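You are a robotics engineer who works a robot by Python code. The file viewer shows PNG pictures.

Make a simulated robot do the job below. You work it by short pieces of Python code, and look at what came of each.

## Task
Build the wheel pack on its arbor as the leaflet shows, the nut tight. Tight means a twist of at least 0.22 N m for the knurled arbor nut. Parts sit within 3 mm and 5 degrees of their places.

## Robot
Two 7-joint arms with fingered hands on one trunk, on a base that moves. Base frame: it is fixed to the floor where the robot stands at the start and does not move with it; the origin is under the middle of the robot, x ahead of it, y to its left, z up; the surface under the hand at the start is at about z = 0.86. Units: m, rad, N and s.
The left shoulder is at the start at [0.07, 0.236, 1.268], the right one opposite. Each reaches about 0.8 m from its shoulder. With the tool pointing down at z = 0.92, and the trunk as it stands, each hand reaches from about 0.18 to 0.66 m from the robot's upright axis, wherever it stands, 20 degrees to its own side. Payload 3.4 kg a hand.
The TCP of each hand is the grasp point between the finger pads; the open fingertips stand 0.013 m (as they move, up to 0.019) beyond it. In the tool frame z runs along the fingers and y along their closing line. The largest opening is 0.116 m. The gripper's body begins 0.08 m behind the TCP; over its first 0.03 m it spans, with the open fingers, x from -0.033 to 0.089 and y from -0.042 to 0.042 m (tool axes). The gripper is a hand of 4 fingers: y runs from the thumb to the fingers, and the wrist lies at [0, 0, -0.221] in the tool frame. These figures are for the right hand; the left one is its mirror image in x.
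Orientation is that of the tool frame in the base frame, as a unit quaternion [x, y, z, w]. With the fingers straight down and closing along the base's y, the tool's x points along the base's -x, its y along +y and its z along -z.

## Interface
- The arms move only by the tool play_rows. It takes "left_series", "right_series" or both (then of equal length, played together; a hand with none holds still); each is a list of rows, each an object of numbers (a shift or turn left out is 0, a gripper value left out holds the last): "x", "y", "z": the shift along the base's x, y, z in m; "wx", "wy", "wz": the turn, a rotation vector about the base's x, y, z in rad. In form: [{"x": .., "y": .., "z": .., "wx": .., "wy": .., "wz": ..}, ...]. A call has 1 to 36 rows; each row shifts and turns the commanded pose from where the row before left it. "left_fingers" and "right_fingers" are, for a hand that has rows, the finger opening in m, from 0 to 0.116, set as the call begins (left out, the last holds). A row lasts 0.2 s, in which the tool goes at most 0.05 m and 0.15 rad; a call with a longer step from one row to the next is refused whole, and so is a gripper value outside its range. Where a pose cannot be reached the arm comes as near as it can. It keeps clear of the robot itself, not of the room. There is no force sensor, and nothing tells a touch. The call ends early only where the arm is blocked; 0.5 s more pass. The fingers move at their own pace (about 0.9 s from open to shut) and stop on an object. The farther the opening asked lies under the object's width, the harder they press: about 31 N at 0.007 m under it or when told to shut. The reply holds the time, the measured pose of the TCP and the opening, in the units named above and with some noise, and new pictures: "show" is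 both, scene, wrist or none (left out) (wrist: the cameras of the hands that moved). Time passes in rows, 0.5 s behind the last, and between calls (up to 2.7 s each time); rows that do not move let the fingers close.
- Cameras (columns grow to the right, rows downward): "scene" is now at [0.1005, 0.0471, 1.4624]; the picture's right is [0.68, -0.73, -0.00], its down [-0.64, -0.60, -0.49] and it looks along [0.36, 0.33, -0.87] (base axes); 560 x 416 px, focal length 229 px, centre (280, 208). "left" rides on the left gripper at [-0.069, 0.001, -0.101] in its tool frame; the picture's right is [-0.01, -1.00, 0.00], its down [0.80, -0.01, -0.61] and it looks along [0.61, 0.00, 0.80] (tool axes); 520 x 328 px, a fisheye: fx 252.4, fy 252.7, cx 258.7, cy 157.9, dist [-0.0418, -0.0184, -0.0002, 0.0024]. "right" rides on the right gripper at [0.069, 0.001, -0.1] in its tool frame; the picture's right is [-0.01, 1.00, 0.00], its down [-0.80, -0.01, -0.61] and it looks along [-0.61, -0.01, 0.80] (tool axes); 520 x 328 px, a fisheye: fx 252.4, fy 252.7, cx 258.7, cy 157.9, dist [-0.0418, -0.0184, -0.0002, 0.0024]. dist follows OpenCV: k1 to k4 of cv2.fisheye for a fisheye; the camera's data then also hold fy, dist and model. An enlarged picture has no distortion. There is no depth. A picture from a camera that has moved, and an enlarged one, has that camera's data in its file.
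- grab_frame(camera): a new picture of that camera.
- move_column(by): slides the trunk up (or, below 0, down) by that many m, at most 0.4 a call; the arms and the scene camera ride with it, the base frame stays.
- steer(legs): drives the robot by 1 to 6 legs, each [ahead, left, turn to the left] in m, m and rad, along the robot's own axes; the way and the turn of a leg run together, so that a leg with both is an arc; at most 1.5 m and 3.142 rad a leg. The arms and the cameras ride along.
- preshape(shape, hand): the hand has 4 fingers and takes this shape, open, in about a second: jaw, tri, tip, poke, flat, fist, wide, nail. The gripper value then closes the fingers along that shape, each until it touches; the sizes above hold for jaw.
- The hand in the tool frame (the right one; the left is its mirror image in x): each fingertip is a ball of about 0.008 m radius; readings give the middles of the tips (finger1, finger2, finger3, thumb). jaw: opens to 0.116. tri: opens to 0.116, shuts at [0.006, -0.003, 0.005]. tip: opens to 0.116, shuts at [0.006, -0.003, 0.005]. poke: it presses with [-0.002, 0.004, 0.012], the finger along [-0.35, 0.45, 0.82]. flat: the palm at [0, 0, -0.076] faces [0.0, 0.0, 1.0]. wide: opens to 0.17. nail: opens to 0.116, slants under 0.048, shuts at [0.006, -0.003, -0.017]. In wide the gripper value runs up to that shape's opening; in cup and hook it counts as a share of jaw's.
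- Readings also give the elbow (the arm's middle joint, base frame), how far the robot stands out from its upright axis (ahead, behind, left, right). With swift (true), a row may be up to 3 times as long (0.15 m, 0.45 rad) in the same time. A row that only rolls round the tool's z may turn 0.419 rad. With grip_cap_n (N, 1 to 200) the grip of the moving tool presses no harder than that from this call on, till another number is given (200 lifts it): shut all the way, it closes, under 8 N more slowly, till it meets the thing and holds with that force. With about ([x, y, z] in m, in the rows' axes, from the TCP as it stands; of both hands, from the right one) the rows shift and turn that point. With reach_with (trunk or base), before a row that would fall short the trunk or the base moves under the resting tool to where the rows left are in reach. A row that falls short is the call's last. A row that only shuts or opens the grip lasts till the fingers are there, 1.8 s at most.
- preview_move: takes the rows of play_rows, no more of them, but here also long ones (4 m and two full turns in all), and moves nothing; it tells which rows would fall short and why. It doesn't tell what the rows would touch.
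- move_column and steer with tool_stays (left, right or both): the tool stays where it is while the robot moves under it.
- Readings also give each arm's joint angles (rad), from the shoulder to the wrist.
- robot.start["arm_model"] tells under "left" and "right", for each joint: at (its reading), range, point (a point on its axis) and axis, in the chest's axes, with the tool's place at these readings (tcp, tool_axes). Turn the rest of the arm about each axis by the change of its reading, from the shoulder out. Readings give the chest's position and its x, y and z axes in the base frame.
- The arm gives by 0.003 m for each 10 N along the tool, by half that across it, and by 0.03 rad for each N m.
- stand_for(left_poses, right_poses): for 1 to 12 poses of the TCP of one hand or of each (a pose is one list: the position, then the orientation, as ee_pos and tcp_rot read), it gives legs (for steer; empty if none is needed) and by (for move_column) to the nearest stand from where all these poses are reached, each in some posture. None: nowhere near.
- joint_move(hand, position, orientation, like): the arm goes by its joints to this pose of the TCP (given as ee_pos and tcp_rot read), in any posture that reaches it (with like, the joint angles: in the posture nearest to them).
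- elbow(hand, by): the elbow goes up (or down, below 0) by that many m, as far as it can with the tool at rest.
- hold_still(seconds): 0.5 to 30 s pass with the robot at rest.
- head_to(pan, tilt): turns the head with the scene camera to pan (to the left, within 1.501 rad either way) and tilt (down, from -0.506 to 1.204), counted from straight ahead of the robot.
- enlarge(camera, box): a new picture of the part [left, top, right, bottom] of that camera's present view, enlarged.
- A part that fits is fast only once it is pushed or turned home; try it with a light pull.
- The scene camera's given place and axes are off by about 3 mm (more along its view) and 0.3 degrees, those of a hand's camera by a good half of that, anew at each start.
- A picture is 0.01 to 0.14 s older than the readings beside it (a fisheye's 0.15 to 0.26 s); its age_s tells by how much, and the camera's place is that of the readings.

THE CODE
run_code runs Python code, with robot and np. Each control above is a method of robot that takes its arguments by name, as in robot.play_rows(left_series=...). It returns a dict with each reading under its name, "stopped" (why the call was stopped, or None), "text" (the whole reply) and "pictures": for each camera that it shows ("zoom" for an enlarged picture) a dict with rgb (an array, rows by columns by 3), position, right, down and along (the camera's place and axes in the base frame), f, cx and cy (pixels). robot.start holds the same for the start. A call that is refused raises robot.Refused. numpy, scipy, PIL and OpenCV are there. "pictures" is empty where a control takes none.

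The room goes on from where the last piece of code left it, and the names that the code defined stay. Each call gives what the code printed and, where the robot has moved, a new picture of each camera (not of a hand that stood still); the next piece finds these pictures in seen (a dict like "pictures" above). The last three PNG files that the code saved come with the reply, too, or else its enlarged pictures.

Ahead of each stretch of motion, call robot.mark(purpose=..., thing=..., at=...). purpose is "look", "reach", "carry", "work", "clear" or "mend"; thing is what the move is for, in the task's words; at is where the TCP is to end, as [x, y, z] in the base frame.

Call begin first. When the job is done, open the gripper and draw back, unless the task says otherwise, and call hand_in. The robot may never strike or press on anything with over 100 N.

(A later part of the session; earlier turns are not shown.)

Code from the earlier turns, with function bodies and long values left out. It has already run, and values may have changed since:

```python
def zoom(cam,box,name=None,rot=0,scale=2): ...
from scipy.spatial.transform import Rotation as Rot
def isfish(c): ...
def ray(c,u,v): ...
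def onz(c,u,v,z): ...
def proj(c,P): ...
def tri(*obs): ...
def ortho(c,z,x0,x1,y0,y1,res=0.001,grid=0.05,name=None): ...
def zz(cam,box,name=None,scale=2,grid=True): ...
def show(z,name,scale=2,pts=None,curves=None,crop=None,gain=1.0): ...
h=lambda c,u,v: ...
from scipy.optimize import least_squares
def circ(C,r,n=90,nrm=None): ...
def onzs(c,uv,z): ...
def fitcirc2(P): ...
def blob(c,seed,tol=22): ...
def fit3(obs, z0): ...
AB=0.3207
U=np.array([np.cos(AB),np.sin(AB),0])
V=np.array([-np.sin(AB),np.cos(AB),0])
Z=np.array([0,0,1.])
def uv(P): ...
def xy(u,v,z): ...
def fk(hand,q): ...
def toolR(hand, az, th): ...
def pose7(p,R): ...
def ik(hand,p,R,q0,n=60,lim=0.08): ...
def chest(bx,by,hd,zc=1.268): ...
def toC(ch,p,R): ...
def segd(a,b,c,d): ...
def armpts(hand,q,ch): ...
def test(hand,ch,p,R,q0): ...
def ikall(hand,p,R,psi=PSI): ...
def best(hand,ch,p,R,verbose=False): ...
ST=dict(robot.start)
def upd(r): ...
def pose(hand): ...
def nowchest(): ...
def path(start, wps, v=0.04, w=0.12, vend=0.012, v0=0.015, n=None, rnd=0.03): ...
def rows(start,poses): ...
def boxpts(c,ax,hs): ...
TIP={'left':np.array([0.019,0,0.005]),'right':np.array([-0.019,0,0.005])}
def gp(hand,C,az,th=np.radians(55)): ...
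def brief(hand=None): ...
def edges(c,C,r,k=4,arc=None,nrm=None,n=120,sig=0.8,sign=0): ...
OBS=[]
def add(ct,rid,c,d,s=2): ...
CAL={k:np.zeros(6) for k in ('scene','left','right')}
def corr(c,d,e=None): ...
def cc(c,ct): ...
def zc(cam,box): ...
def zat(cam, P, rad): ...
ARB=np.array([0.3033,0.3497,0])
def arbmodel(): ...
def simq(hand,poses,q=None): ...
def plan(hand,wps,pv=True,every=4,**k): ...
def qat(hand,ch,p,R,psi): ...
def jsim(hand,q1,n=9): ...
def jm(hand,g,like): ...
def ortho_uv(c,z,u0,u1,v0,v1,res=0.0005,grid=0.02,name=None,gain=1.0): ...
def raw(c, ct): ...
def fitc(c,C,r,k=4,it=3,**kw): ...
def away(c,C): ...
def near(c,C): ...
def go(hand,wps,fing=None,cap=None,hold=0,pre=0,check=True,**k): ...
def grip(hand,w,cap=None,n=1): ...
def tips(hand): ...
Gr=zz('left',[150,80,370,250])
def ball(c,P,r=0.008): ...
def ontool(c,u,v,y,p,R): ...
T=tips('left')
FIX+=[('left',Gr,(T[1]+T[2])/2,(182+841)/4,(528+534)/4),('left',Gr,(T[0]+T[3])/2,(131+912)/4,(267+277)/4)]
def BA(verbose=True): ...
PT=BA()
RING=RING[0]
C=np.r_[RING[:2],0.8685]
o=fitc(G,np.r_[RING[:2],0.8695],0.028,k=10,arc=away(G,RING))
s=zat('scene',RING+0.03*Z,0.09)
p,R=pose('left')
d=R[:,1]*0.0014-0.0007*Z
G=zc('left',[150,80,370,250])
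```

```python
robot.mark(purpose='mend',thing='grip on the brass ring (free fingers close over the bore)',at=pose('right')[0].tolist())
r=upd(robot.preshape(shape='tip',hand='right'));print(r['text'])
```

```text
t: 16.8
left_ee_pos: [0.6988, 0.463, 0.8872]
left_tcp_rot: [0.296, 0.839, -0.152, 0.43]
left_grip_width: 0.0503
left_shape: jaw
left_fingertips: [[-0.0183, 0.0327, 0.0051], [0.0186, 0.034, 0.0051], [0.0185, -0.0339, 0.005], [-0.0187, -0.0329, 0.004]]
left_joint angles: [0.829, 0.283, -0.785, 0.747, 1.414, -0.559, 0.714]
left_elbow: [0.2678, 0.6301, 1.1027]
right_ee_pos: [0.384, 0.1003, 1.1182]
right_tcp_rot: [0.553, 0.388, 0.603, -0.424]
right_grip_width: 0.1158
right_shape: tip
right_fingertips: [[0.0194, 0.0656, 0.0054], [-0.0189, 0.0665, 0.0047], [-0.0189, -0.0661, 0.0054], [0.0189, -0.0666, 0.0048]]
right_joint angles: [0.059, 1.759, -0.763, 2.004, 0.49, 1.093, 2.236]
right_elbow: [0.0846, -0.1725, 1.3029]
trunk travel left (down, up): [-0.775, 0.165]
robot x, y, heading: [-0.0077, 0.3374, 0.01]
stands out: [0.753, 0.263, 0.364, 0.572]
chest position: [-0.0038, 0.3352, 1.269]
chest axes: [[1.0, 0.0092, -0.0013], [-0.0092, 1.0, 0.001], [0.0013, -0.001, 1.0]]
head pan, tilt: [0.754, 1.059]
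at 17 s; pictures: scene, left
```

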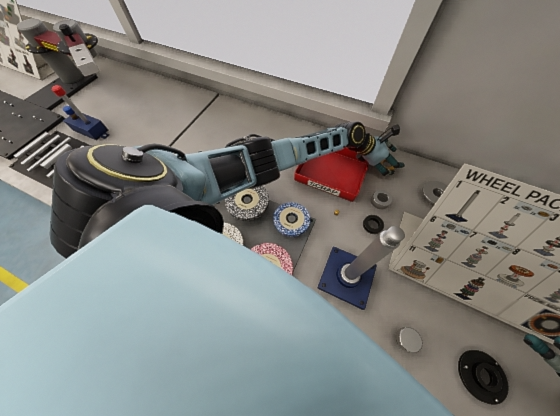

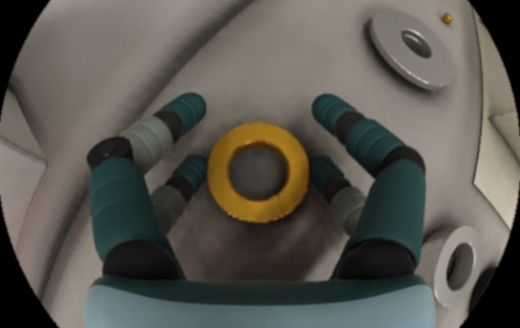

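```python
robot.mark(purpose='carry',thing='brass ring',at=gp('left',ARB+0.905*Z,-1.2)[0].tolist())
p,R=pose('left')
r=go('left',[(p+0.045*Z,R)],v=0.02,v0=0.004)
brief('left');print(ST['left_fingertips'])
def fitpose(c,C,nrm,circles,k=5,it=3,fixz=False):
    # circles: (radius, offset along the axis, arc filter); returns centre, normal
    C=np.array(C,float);nrm=np.array(nrm,float)
    for i in range(it):
        D=[]
        for r,dz,arc in circles:
            e=edges(c,C+dz*nrm,r,k=k if i==0 else max(2,k/2),nrm=nrm,arc=arc(c,C) if arc else None)
            if len(e): D.append((r,dz,np.array([ray(c,u,v) for u,v in e])))
        def f(x):
            n=np.array([x[3],x[4],1.]);n/=np.linalg.norm(n);out=[]
            for r,dz,d in D:
                c0=x[:3]+dz*n;t=((c0-c['position'])@n)/(d@n);out.append(np.linalg.norm(c['position']+d*t[:,None]-c0,axis=1)-r)
            return np.concatenate(out)
        s=least_squares(f,np.r_[C,nrm[:2]/nrm[2]],loss='cauchy',f_scale=0.0002,x_scale=[.001,.001,.001,.02,.02]);C=s.x[:3];nrm=np.r_[s.x[3:],1];nrm/=np.linalg.norm(nrm)
    return C,nrm,np.median(abs(s.fun))
p,R=pose('left');C0=p+R@TIP['left']
G=zc('left',[170,95,345,250]);C,n,m=fitpose(G,C0,Z,[(0.028,0,None),(0.016,-0.0095,away)],k=8)
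print('in tool',(R.T@(C-p)).round(4),'rel pinch',uv(C-C0),'normal',uv(n),m)
show(G,'a.png',curves=[circ(C,0.028,nrm=n),circ(C-0.0095*n,0.016,nrm=n),circ(C,0.0165,nrm=n)],gain=1.4)
s=zat('scene',C0,0.07);show(s,'b.png',gain=1.3,curves=[circ(C,0.028,nrm=n)])
```

```text
left tcp [0.6997 0.4613 0.928 ] pinch uv [0.8056 0.2231 0.9097] tilt 54.2 w 0.0503 q [0.833, 0.384, -0.824, 0.969, 1.278, -0.613, 0.974] elb [0.46 0.54 1.11]
t 18.3 base [-0.0076, 0.3374, 0.01] chest [-0.0035, 0.3368, 1.2677] stopped None
[[-0.0183, 0.0327, 0.0051], [0.0186, 0.034, 0.0051], [0.0185, -0.0339, 0.005], [-0.0187, -0.0329, 0.004]]
in tool [0.0187 0.0003 0.0053] rel pinch [ 0.0005 -0.0002  0.0001] normal [-0.0069  0.0247  0.9997] 5.484354271571672e-05
at 18 s; pictures: scene, left, a.png, b.png
```

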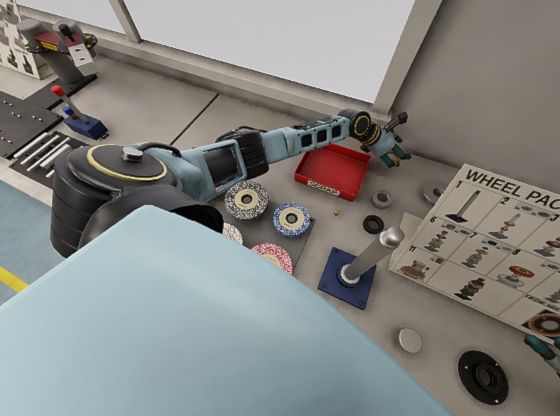

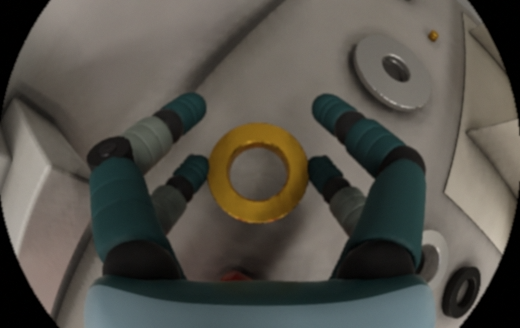

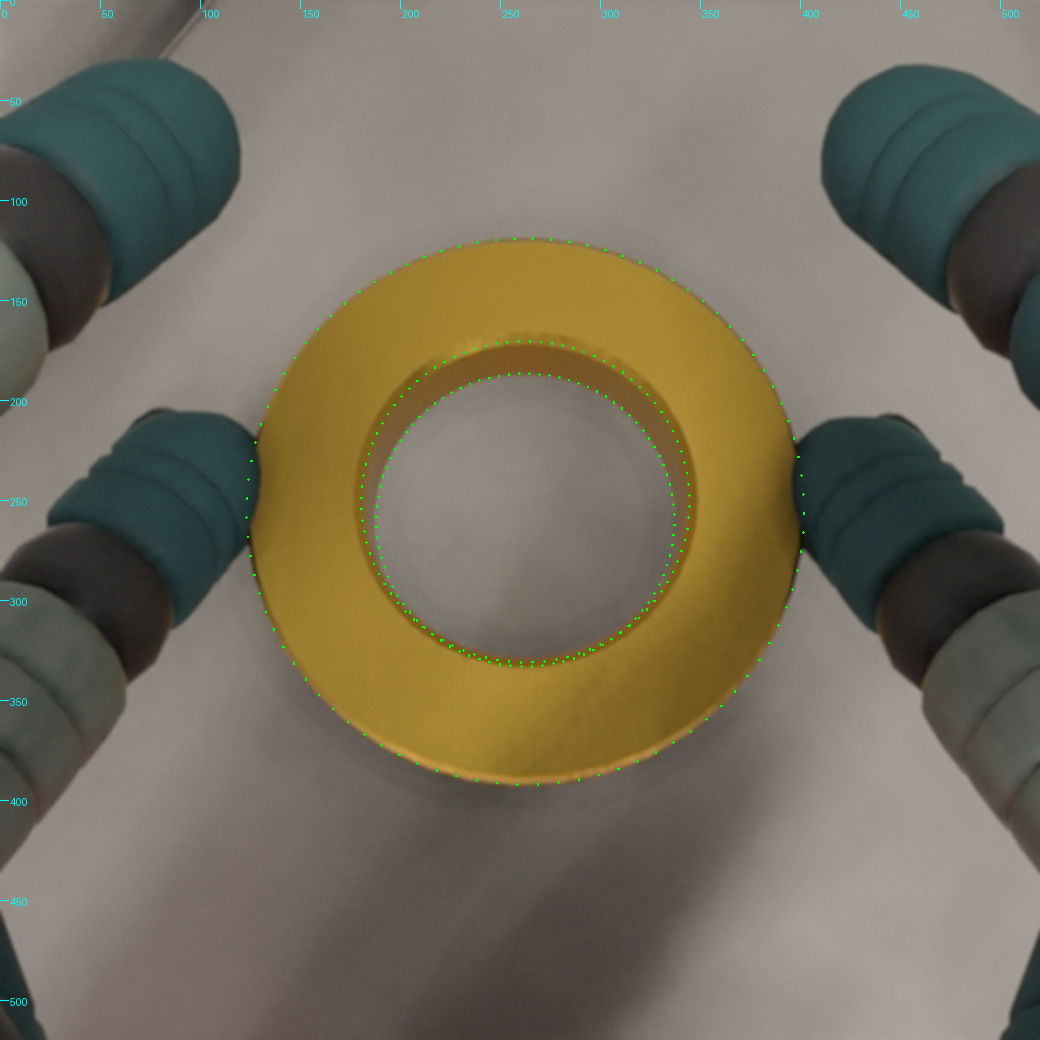

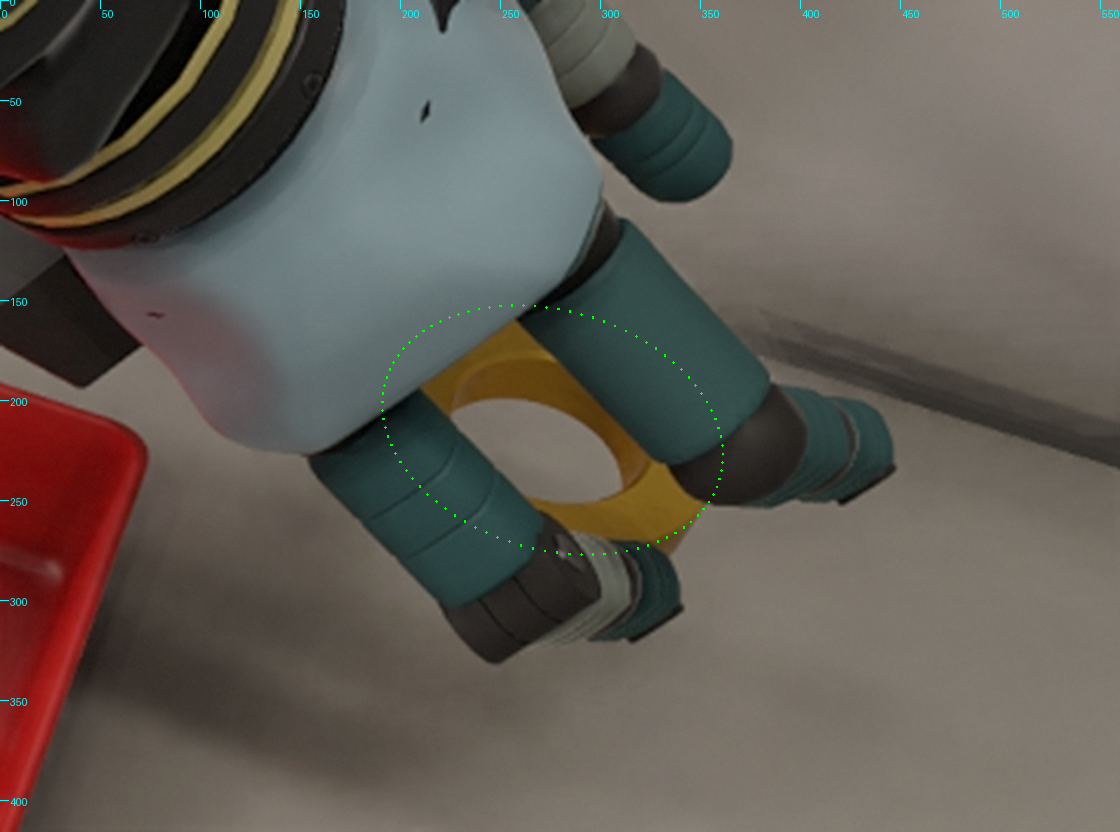

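```python
ARB=np.r_[np.mean([PT[k] for k in ('bNL','bNR','bFL','bFR')],0)[:2],0];print(ARB,uv(ARB))
HELD=dict(c=R.T@(C-p),n=R.T@n,h=0.010,r=0.028)
def held_pose(hand,Ctop,az,th,H=None):
    H=H or HELD;R=toolR(hand,AB+az,th);return np.asarray(Ctop)-R@H['c'],R
TH=np.radians(55)
wps=[gp('left',xy(0.76,0.27,1.06),-1.2,TH),gp('left',xy(0.56,0.29,1.18),-1.85,TH),held_pose('left',ARB+1.175*Z,-2.2,TH)]
rw=plan('left',wps,v=0.04,w=0.12,rnd=0.06)
```

```text
[0.30381333 0.34831866 0.        ] [0.3981 0.2348 0.    ]
left 17 rows
   0 True [ 0.84  0.42 -0.82  1.03  1.29 -0.65  0.99] [0.46 0.55 1.11] 0.294
   4 True [ 0.86  0.71 -0.72  1.47  1.46 -0.96  1.03] [0.46 0.62 1.14] 0.341
   8 True [ 0.86  0.88 -0.6   1.8   1.79 -1.25  0.91] [0.45 0.67 1.16] 0.262
   12 True [ 0.88  0.86 -0.58  2.08  1.97 -1.37  0.94] [0.45 0.66 1.17] 0.169
   16 True [ 0.91  0.74 -0.68  2.24  1.94 -1.35  1.03] [0.47 0.63 1.15] 0.107
   every row is in reach
at 18 s; pictures: scene
```

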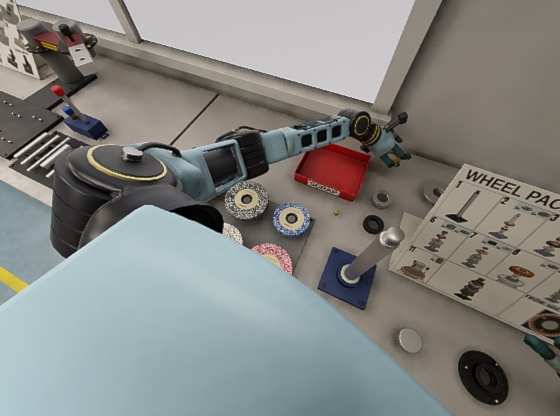

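```python
r=go('left',wps,v=0.04,w=0.12,rnd=0.06,vend=0.008);brief('left');print(ST['left_fingertips'])
def arbmodel(): return [circ(ARB+z*Z,r,60) for z,r in ((0.898,0.022),(1.0,0.015),(1.06,0.015),(1.124,0.015),(1.149,0.012))]
p,R=pose('left');C0=p+R@HELD['c']
Gr=zz('left',[170,95,345,280]);G=cc(Gr,'left');C,n,m=fitpose(G,C0,R@HELD['n'],[(0.028,0,None),(0.016,-0.0095,away)],k=5)
print('in tool',(R.T@(C-p)).round(4),'ring',uv(C),'normal',uv(n),m)
show(G,'a.png',curves=[circ(C,0.028,nrm=n)]+arbmodel(),gain=1.2)
s=zat('scene',ARB+1.15*Z,0.05);show(s,'b.png',gain=1.3,curves=[circ(C,0.028,nrm=n)]+arbmodel())
s3=zat('right',ARB+1.13*Z,0.06);show(s3,'c.png',gain=1.3,curves=[circ(C,0.028,nrm=n)]+arbmodel())
```

```text
left tcp [0.3014 0.3434 1.1946] pinch uv [0.3983 0.2364 1.1762] tilt 55.0 w 0.0494 q [0.929, 0.756, -0.695, 2.244, 1.96, -1.339, 1.019] elb [0.47 0.63 1.16]
t 22.4 base [-0.0076, 0.3374, 0.01] chest [-0.0043, 0.3348, 1.2691] stopped None
[[-0.0183, 0.0327, 0.0051], [0.0182, 0.0331, 0.0051], [0.019, -0.0328, 0.0051], [-0.0187, -0.0329, 0.004]]
in tool [0.0182 0.0006 0.0044] ring [0.3988 0.236  1.1772] normal [0.0991 0.0018 0.9951] 0.0002551026505244504
at 22 s; pictures: scene, left, a.png, b.png, c.png
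```

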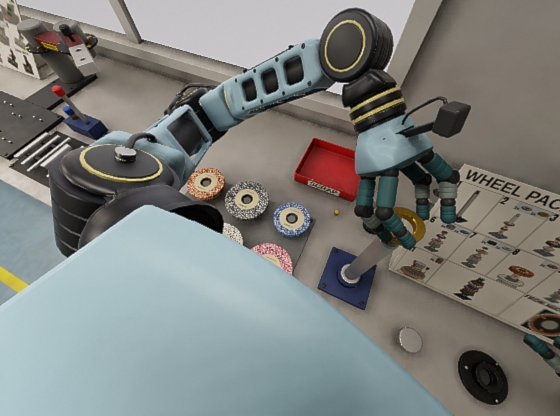

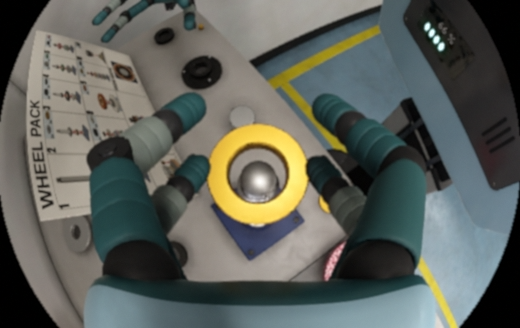

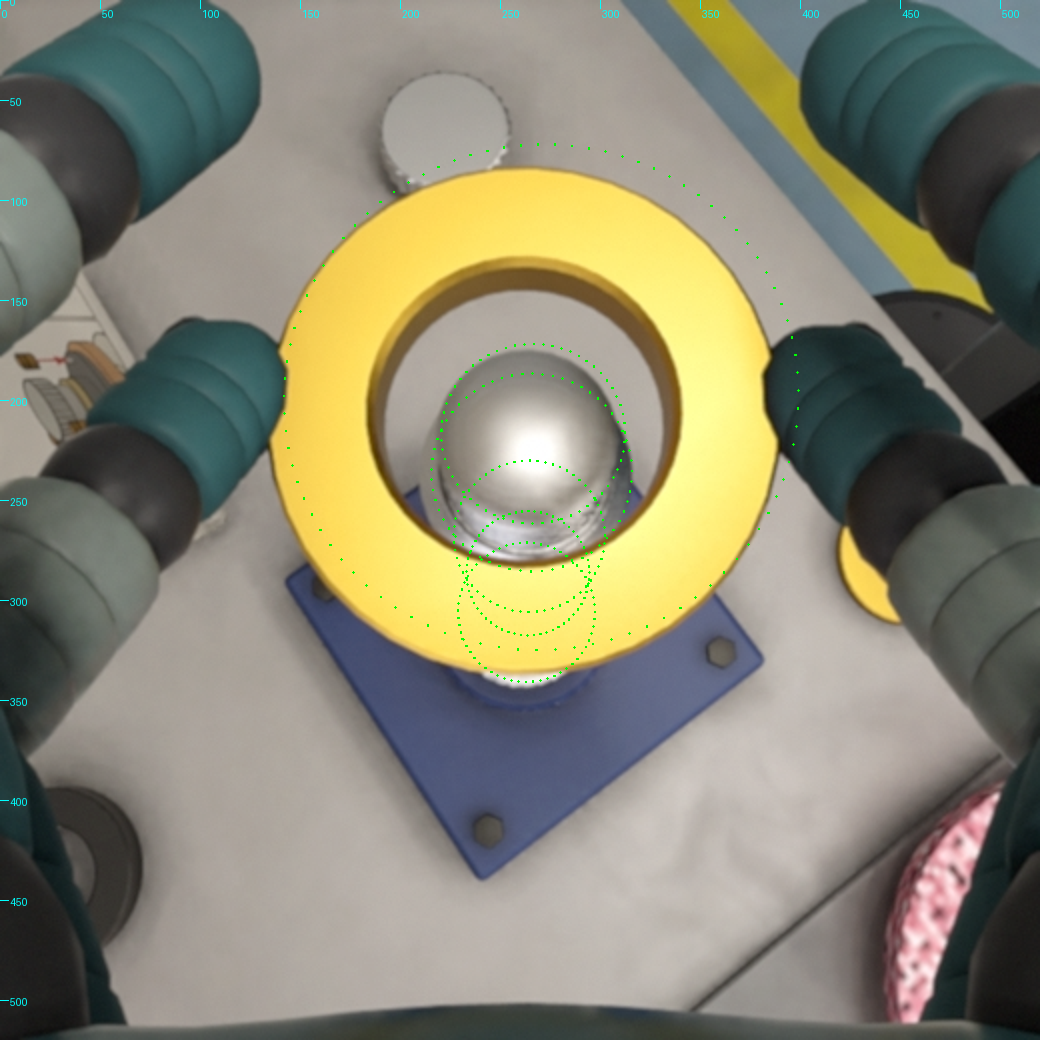

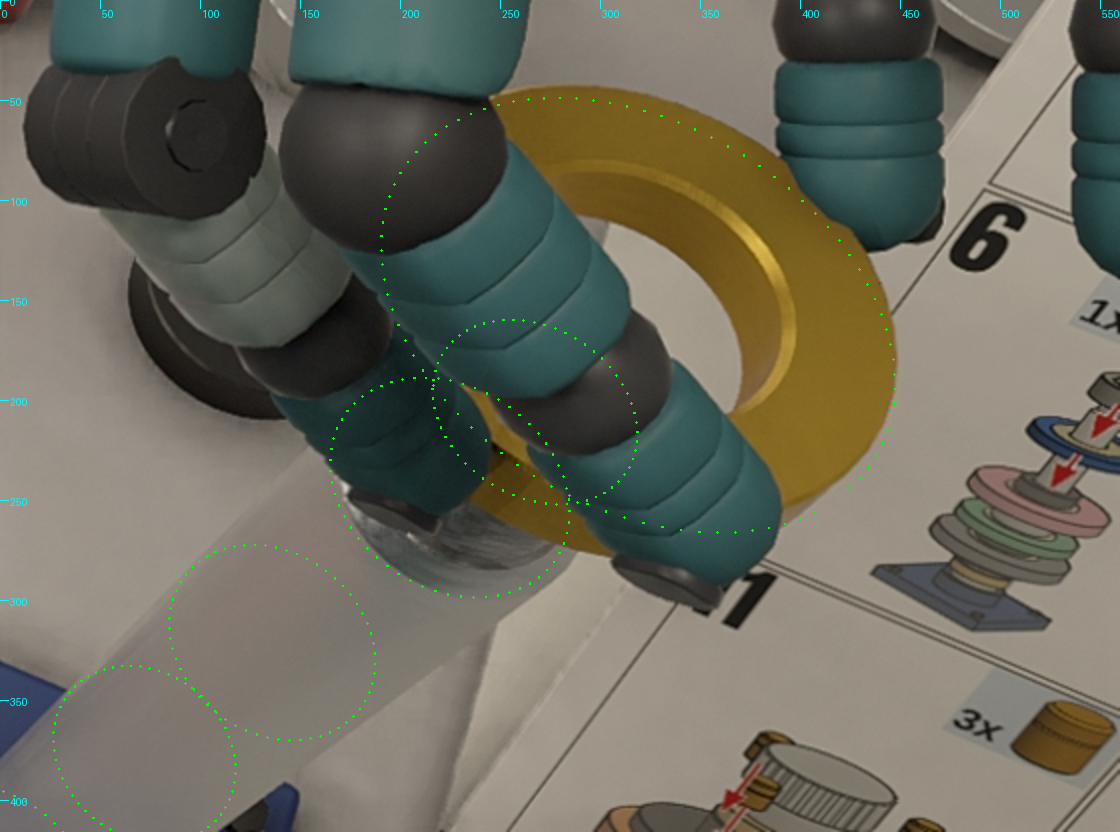

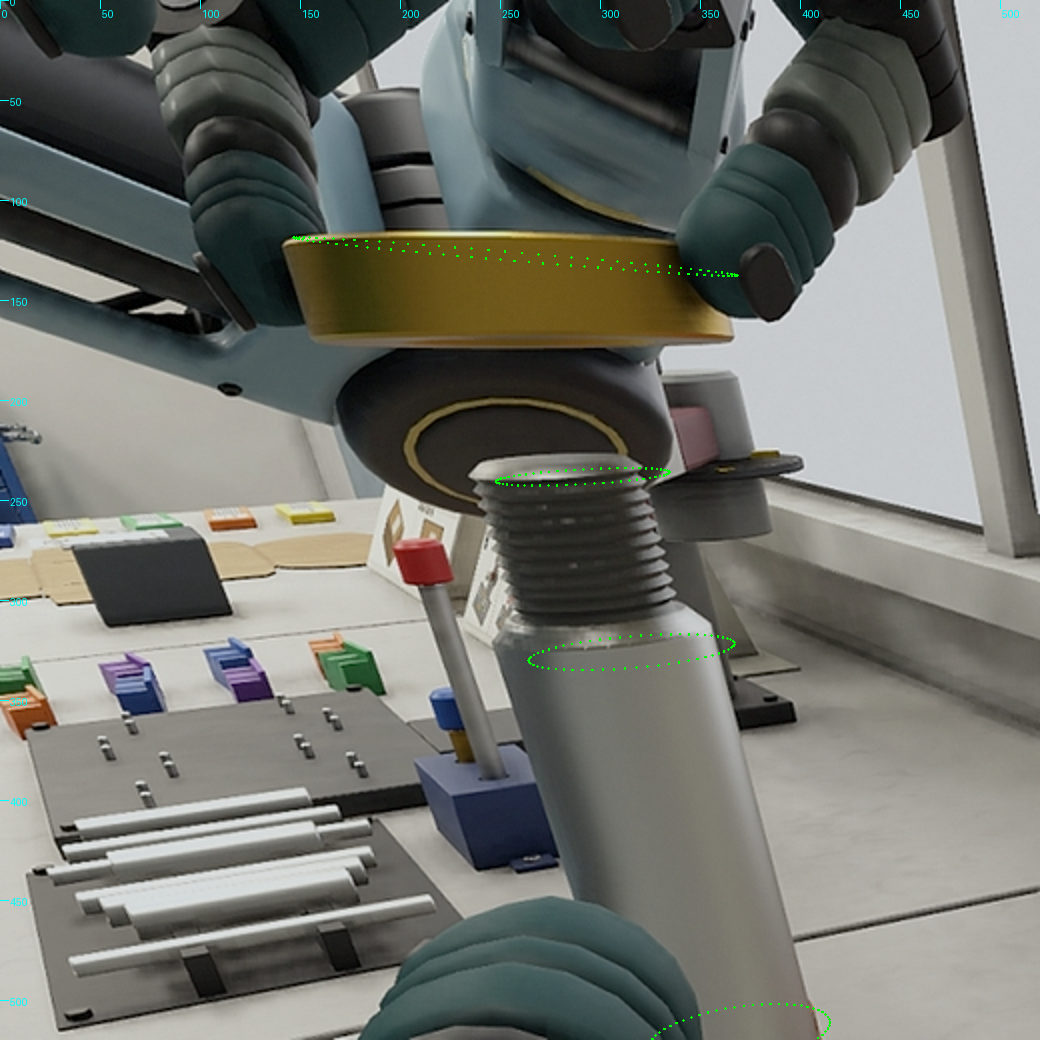

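```python
p,R=pose('left')
print('cam in tool',(R.T@(Gr['position']-p)).round(4),(R.T@Gr['along']).round(4),(R.T@Gr['right']).round(4))
s0=robot.start;Rs=Rot.from_quat(s0['left_tcp_rot']).as_matrix();c=s0['pictures']['left'];print((Rs.T@(c['position']-s0['left_ee_pos'])).round(4),(Rs.T@c['along']).round(4),(Rs.T@c['right']).round(4))
print(proj(G,C0)*2)
C,n,m=fitpose(G,C0,Z,[(0.028,0,None),(0.016,-0.0095,away)],k=14,it=4)
print('in tool',(R.T@(C-p)).round(4),'ring',uv(C),'normal',uv(n),m)
show(G,'a.png',curves=[circ(C,0.028,nrm=n),circ(C-0.0095*n,0.016,nrm=n)],gain=1.0)
```

```text
cam in tool [-0.0682  0.0031 -0.1013] [ 0.6071 -0.0041  0.7947] [-0.0067 -1.     -0.    ]
[-0.0693 -0.0005 -0.1003] [ 0.6068 -0.0059  0.7948] [-0.0089 -1.     -0.0006]
[539.54696081 382.89357539]
in tool [0.0219 0.0023 0.004 ] ring [0.4017 0.237  1.1744] normal [0.1068 0.0813 0.9909] 0.00010842190246389272
at 22 s; pictures: a.png
```

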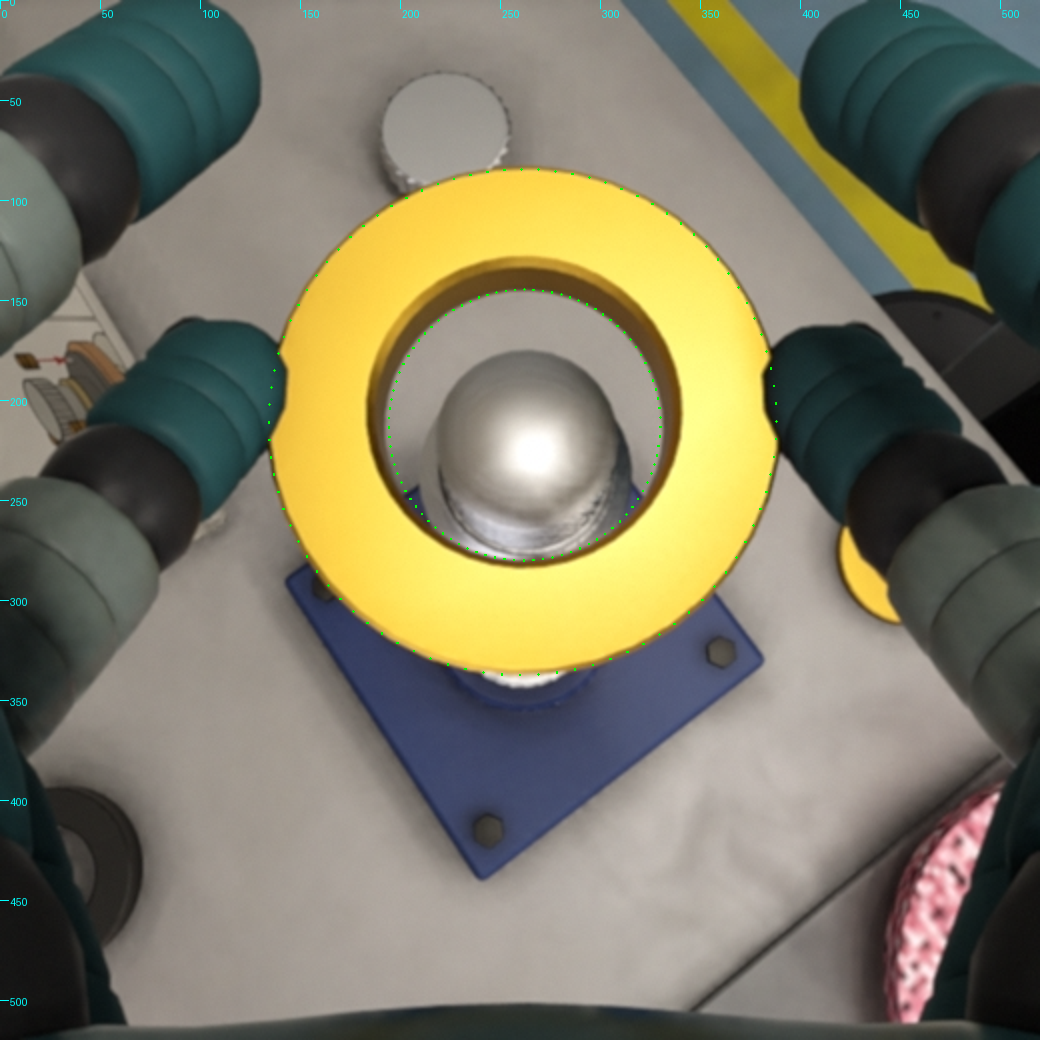

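```python
for i in range(3):
    g=robot.grab_frame(camera='left')['pictures']['left'];print('cam',g['position'],g['along'],g['age_s'])
for i in range(2):
    r=upd(robot.hold_still(seconds=0.5));p,R=pose('left');g=robot.grab_frame(camera='left')['pictures']['left']
    print(ST['t'],p,ST['left_tcp_rot'],'cam',g['position'],(R.T@(g['position']-p)).round(4),(R.T@g['along']).round(4),(R.T@g['right']).round(4),ST['left_fingertips'],ST['chest position'])
print(Gr['position'])
```

```text
cam [0.3177 0.3842 1.3086] [-0.0962 -0.287  -0.9531] 0.168
cam [0.3177 0.3842 1.3086] [-0.0962 -0.287  -0.9531] 0.168
cam [0.3177 0.3842 1.3086] [-0.0962 -0.287  -0.9531] 0.168
22.9 [0.3011 0.3433 1.1949] [0.717, 0.522, -0.373, 0.272] cam [0.3175 0.3842 1.3088] [-0.0681  0.0031 -0.1013] [ 0.6066 -0.0042  0.7949] [-0.0065 -1.     -0.0004] [[-0.0183, 0.0327, 0.0051], [0.0182, 0.0331, 0.0051], [0.0189, -0.0329, 0.004], [-0.0187, -0.0329, 0.004]] [-0.0043, 0.3348, 1.2691]
23.4 [0.3011 0.3434 1.1948] [0.717, 0.522, -0.373, 0.272] cam [0.3175 0.3842 1.3088] [-0.0682  0.0032 -0.1013] [ 0.6067 -0.0043  0.7949] [-0.0066 -1.     -0.0004] [[-0.0183, 0.0327, 0.0051], [0.0182, 0.0331, 0.0051], [0.0189, -0.033, 0.0048], [-0.0187, -0.0329, 0.004]] [-0.0043, 0.3348, 1.2691]
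[0.3177 0.3842 1.3086]
at 23 s; pictures: scene
```

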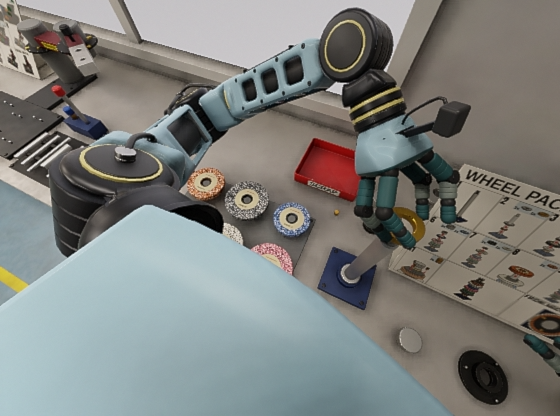

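```python
def shift(hand,d,w=None,**k):
    p,R=pose(hand);R2=R if w is None else Rot.from_rotvec(w).as_matrix()@R
    return go(hand,[(p+np.asarray(d,float),R2)],check=False,**k)
r=shift('left',-0.0015*U-0.001*V-0.030*Z,v=0.012,v0=0.006,vend=0.004);brief('left');print(ST['left_fingertips'])
Gr=zz('left',[190,105,325,240]);G=cc(Gr,'left');p,R=pose('left');C0=p+R@HELD['c']
print('cam in tool',(R.T@(Gr['position']-p)).round(4))
C,n,m=fitpose(G,C0,Z,[(0.028,0,None)],k=25,it=5)
print('in tool',(R.T@(C-p)).round(4),'ring',uv(C),'normal',uv(n),m)
show(G,'a.png',curves=[circ(C,0.028,nrm=n)]+arbmodel()[3:],gain=1.0)
s3r=zz('right',[95,25,185,115]);s3=cc(s3r,'right');show(s3,'c.png',gain=1.3,curves=[circ(C,0.028,nrm=n)]+arbmodel())
```

```text
left tcp [0.3017 0.3414 1.1662] pinch uv [0.398  0.2344 1.1478] tilt 55.0 w 0.0496 q [0.852, 0.777, -0.724, 2.257, 1.908, -1.302, 0.958] elb [0.46 0.64 1.15]
t 24.9 base [-0.0076, 0.3374, 0.01] chest [-0.0044, 0.3348, 1.2691] stopped None
[[-0.0183, 0.0327, 0.0051], [0.0182, 0.0331, 0.0051], [0.0189, -0.033, 0.0048], [-0.0187, -0.0329, 0.004]]
cam in tool [-0.0665  0.0017 -0.1007]
in tool [0.0237 0.0008 0.0044] ring [0.4005 0.2365 1.1442] normal [0.1372 0.0672 0.9883] 8.368181422331242e-05
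at 25 s; pictures: scene, left, a.png, c.png
```

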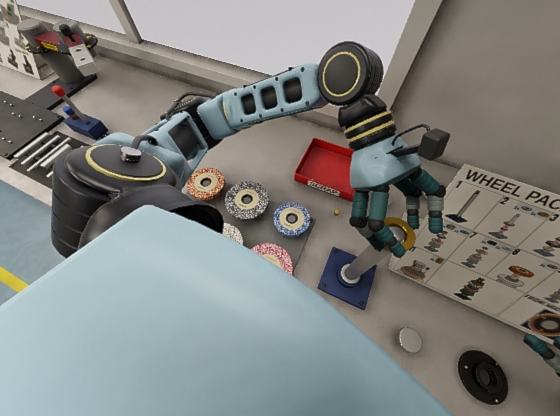

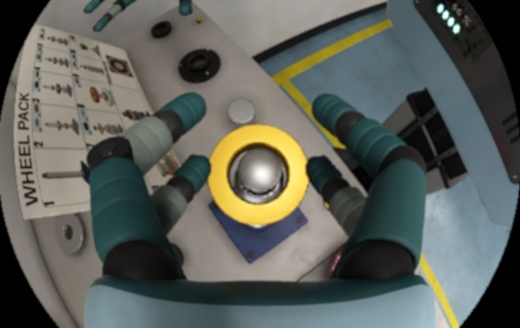

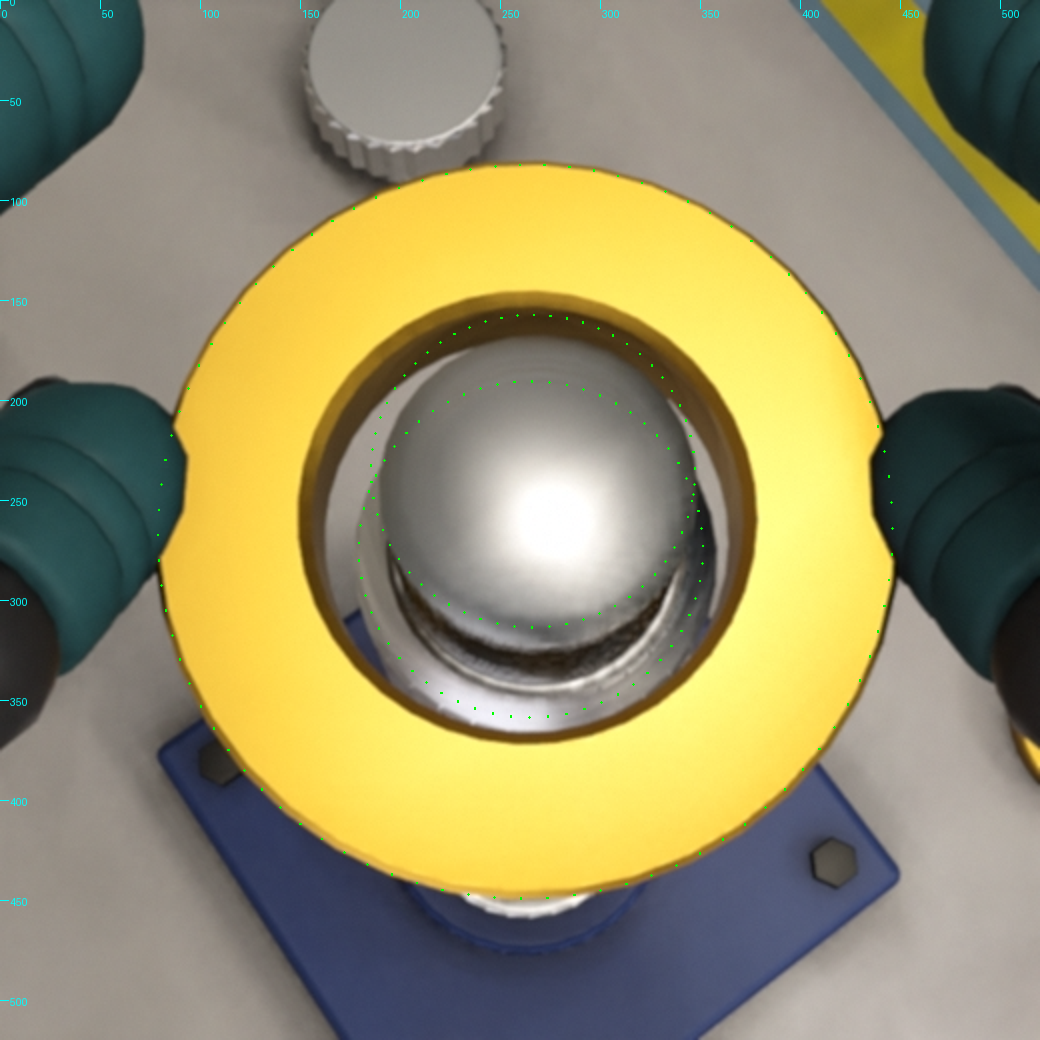

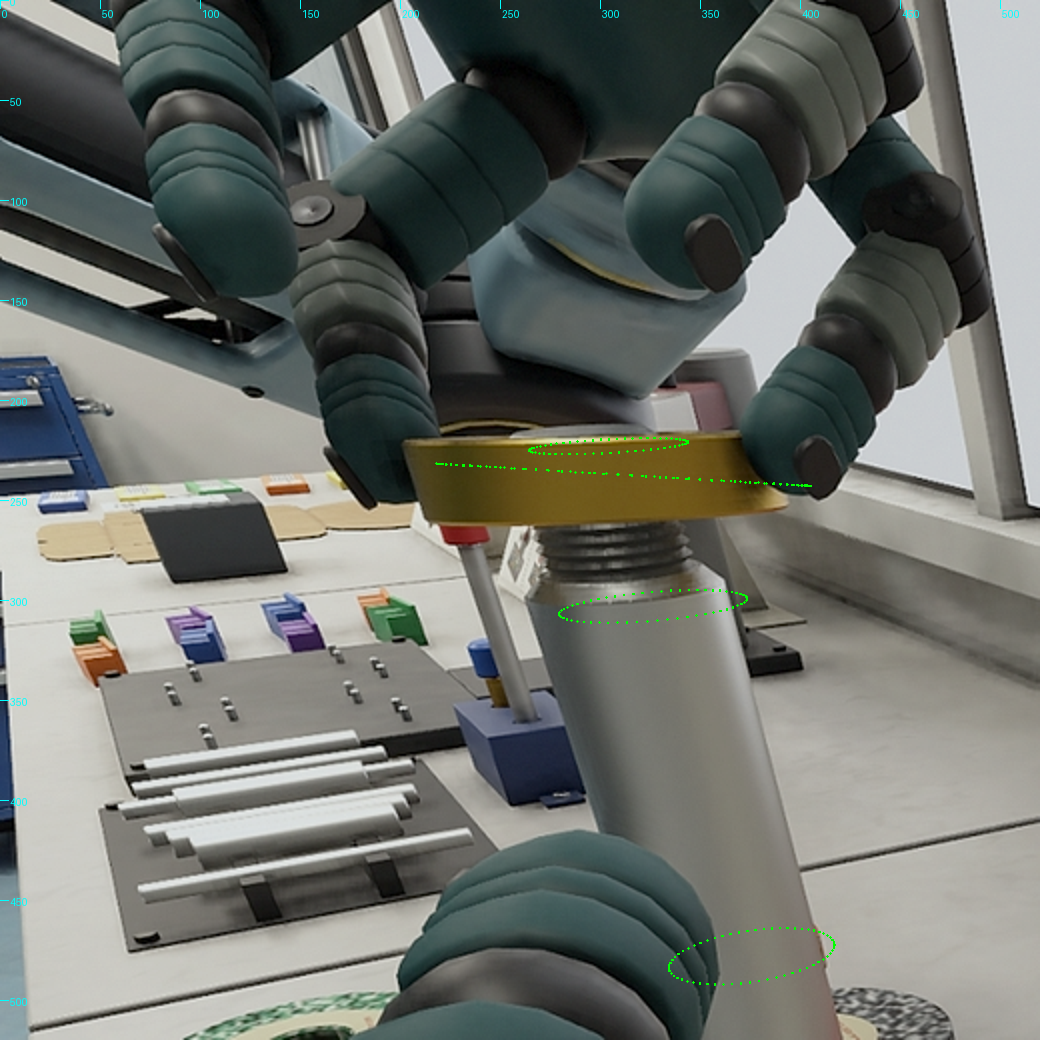

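```python
CT={'left':np.array([-0.069,0.001,-0.101]),'right':np.array([0.069,0.001,-0.100])}
def fwd(hand):
    R=pose(hand)[1];f=R[:,2]*[1,1,0];f/=np.linalg.norm(f);return f,np.cross(f,Z)  # forward, to the picture's right
f,rt=fwd('left');p,R=pose('left');d=0.002*f+0.0008*rt
r=go('left',[(p+d-0.006*Z,R),(p+d-0.12*Z,R)],v=0.014,v0=0.003,vend=0.008,rnd=0.002);brief('left');print(ST['left_fingertips'])
G=zc('left',[190,105,325,240]);show(G,'a.png')
s3=zat('right',ARB+1.03*Z,0.06);show(s3,'c.png',gain=1.3)
s=zat('scene',ARB+1.03*Z,0.06);show(s,'b.png',gain=1.3,curves=arbmodel())
```

```text
left tcp [0.3001 0.3397 1.0455] pinch uv [0.3959 0.2333 1.0271] tilt 55.0 w 0.0494 q [0.586, 0.824, -0.859, 2.201, 1.721, -1.166, 0.684] elb [0.42 0.66 1.11]
t 27.6 base [-0.0077, 0.3374, 0.01] chest [-0.0046, 0.335, 1.2691] stopped None
[[-0.0183, 0.0327, 0.0051], [0.0182, 0.0331, 0.0051], [0.0189, -0.033, 0.0048], [-0.0187, -0.0329, 0.004]]
at 28 s; pictures: scene, left, a.png, c.png, b.png
```

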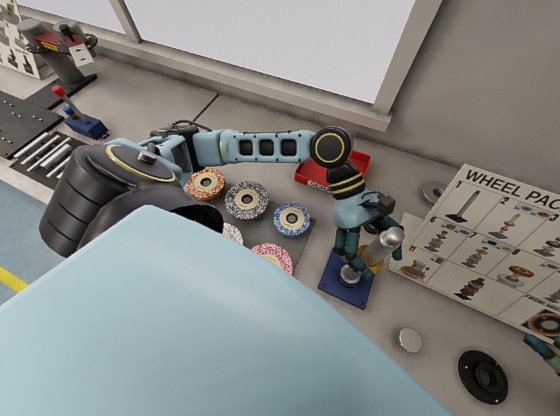

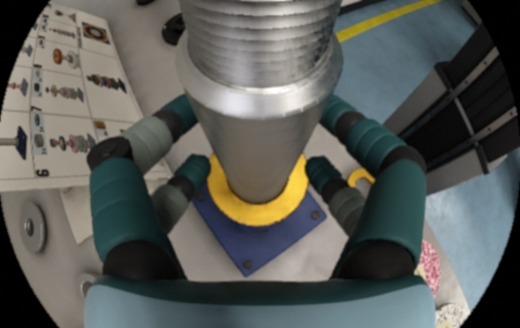

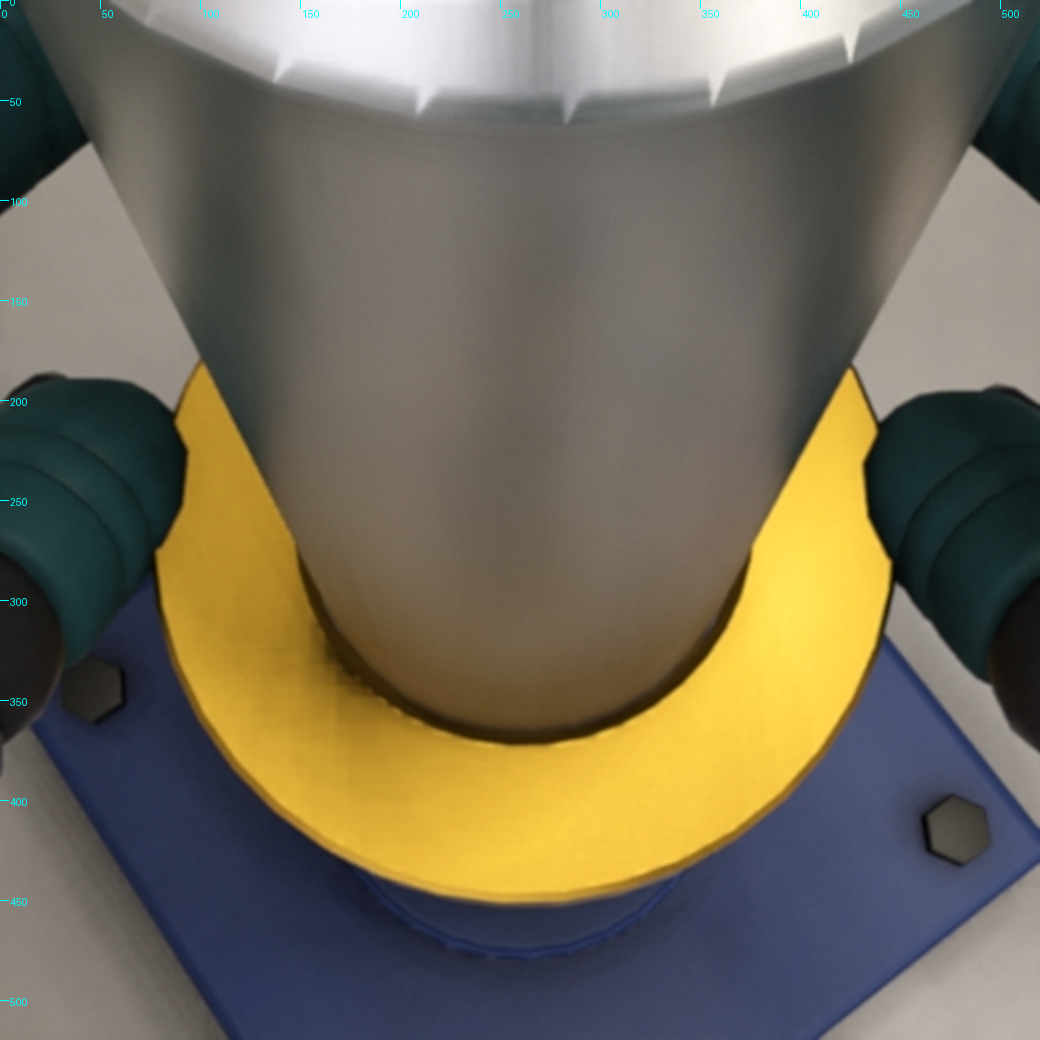

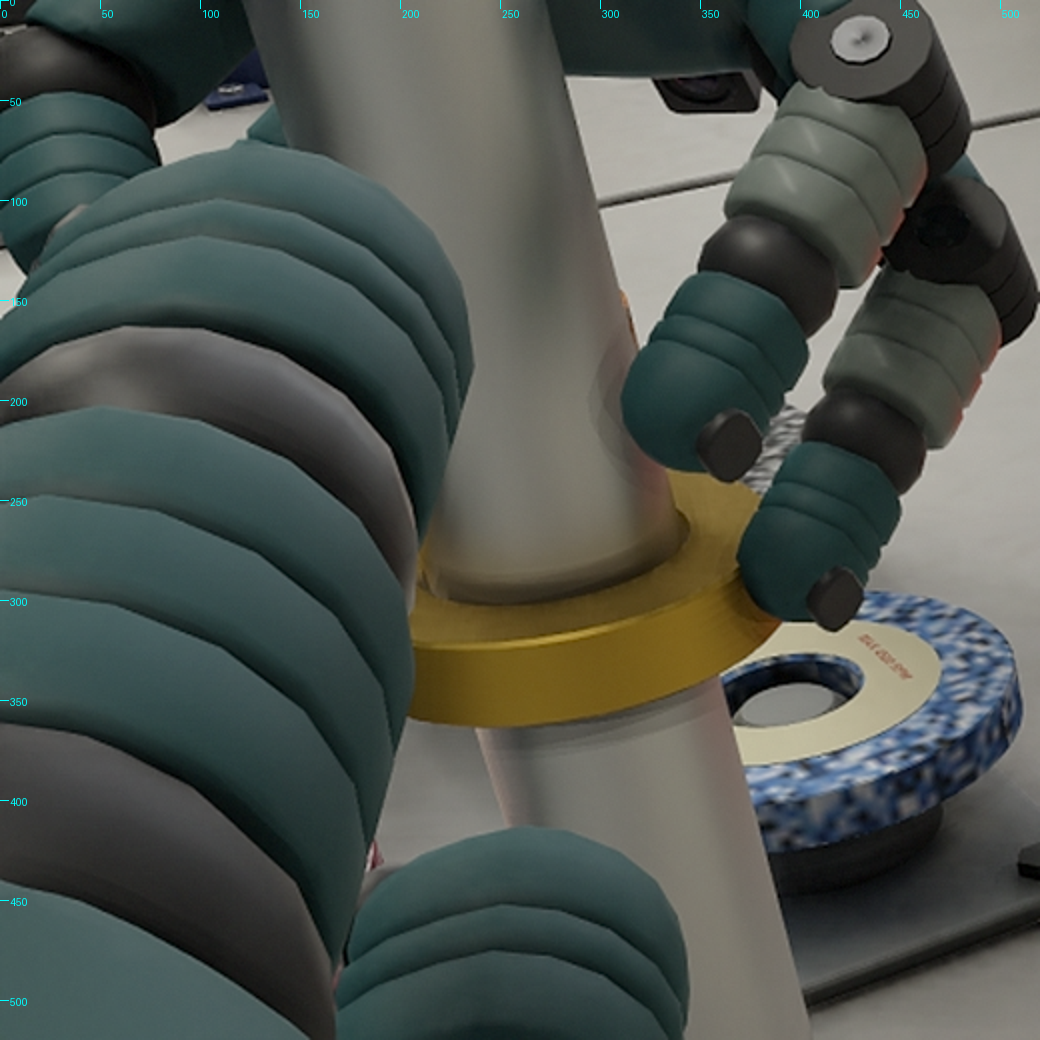

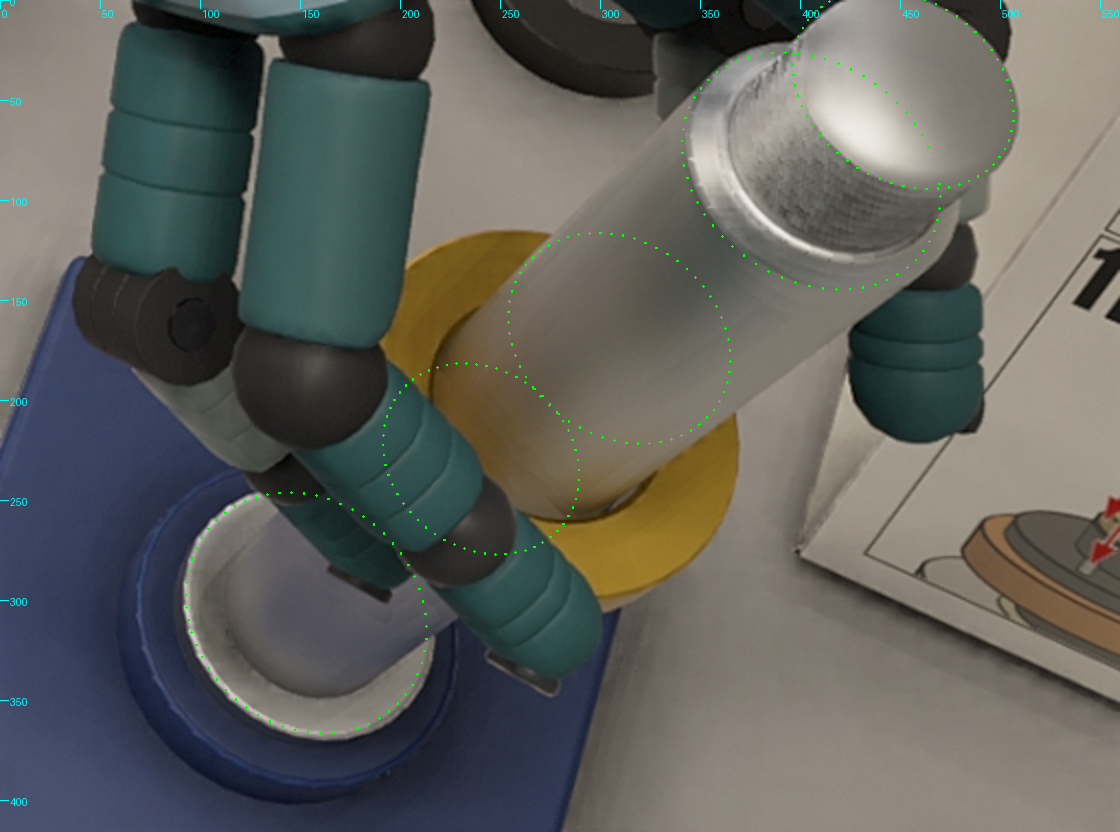

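```python
r=shift('left',-0.0004*f-0.1165*Z,v=0.022,v0=0.008,vend=0.003);brief('left');print(ST['left_fingertips'])
G=zc('left',[190,105,325,240]);show(G,'a.png')
s3=zat('right',ARB+0.91*Z,0.05);show(s3,'c.png',gain=1.3,curves=[circ(ARB+0.898*Z,0.022),circ(ARB+0.908*Z,0.028)])
s=zat('scene',ARB+0.91*Z,0.06);show(s,'b.png',gain=1.3,curves=[circ(ARB+0.908*Z,0.028)])
```

```text
left tcp [0.2996 0.3411 0.9291] pinch uv [0.3959 0.2348 0.9107] tilt 54.9 w 0.0494 q [0.433, 0.784, -0.986, 1.981, 1.641, -1.038, 0.386] elb [0.39 0.66 1.08]
t 30.1 base [-0.0076, 0.3374, 0.01] chest [-0.0033, 0.3357, 1.2684] stopped None
[[-0.0183, 0.0327, 0.0051], [0.0185, 0.0336, 0.0035], [0.019, -0.0324, 0.0055], [-0.0187, -0.0329, 0.004]]
at 30 s; pictures: scene, left, a.png, c.png, b.png
```

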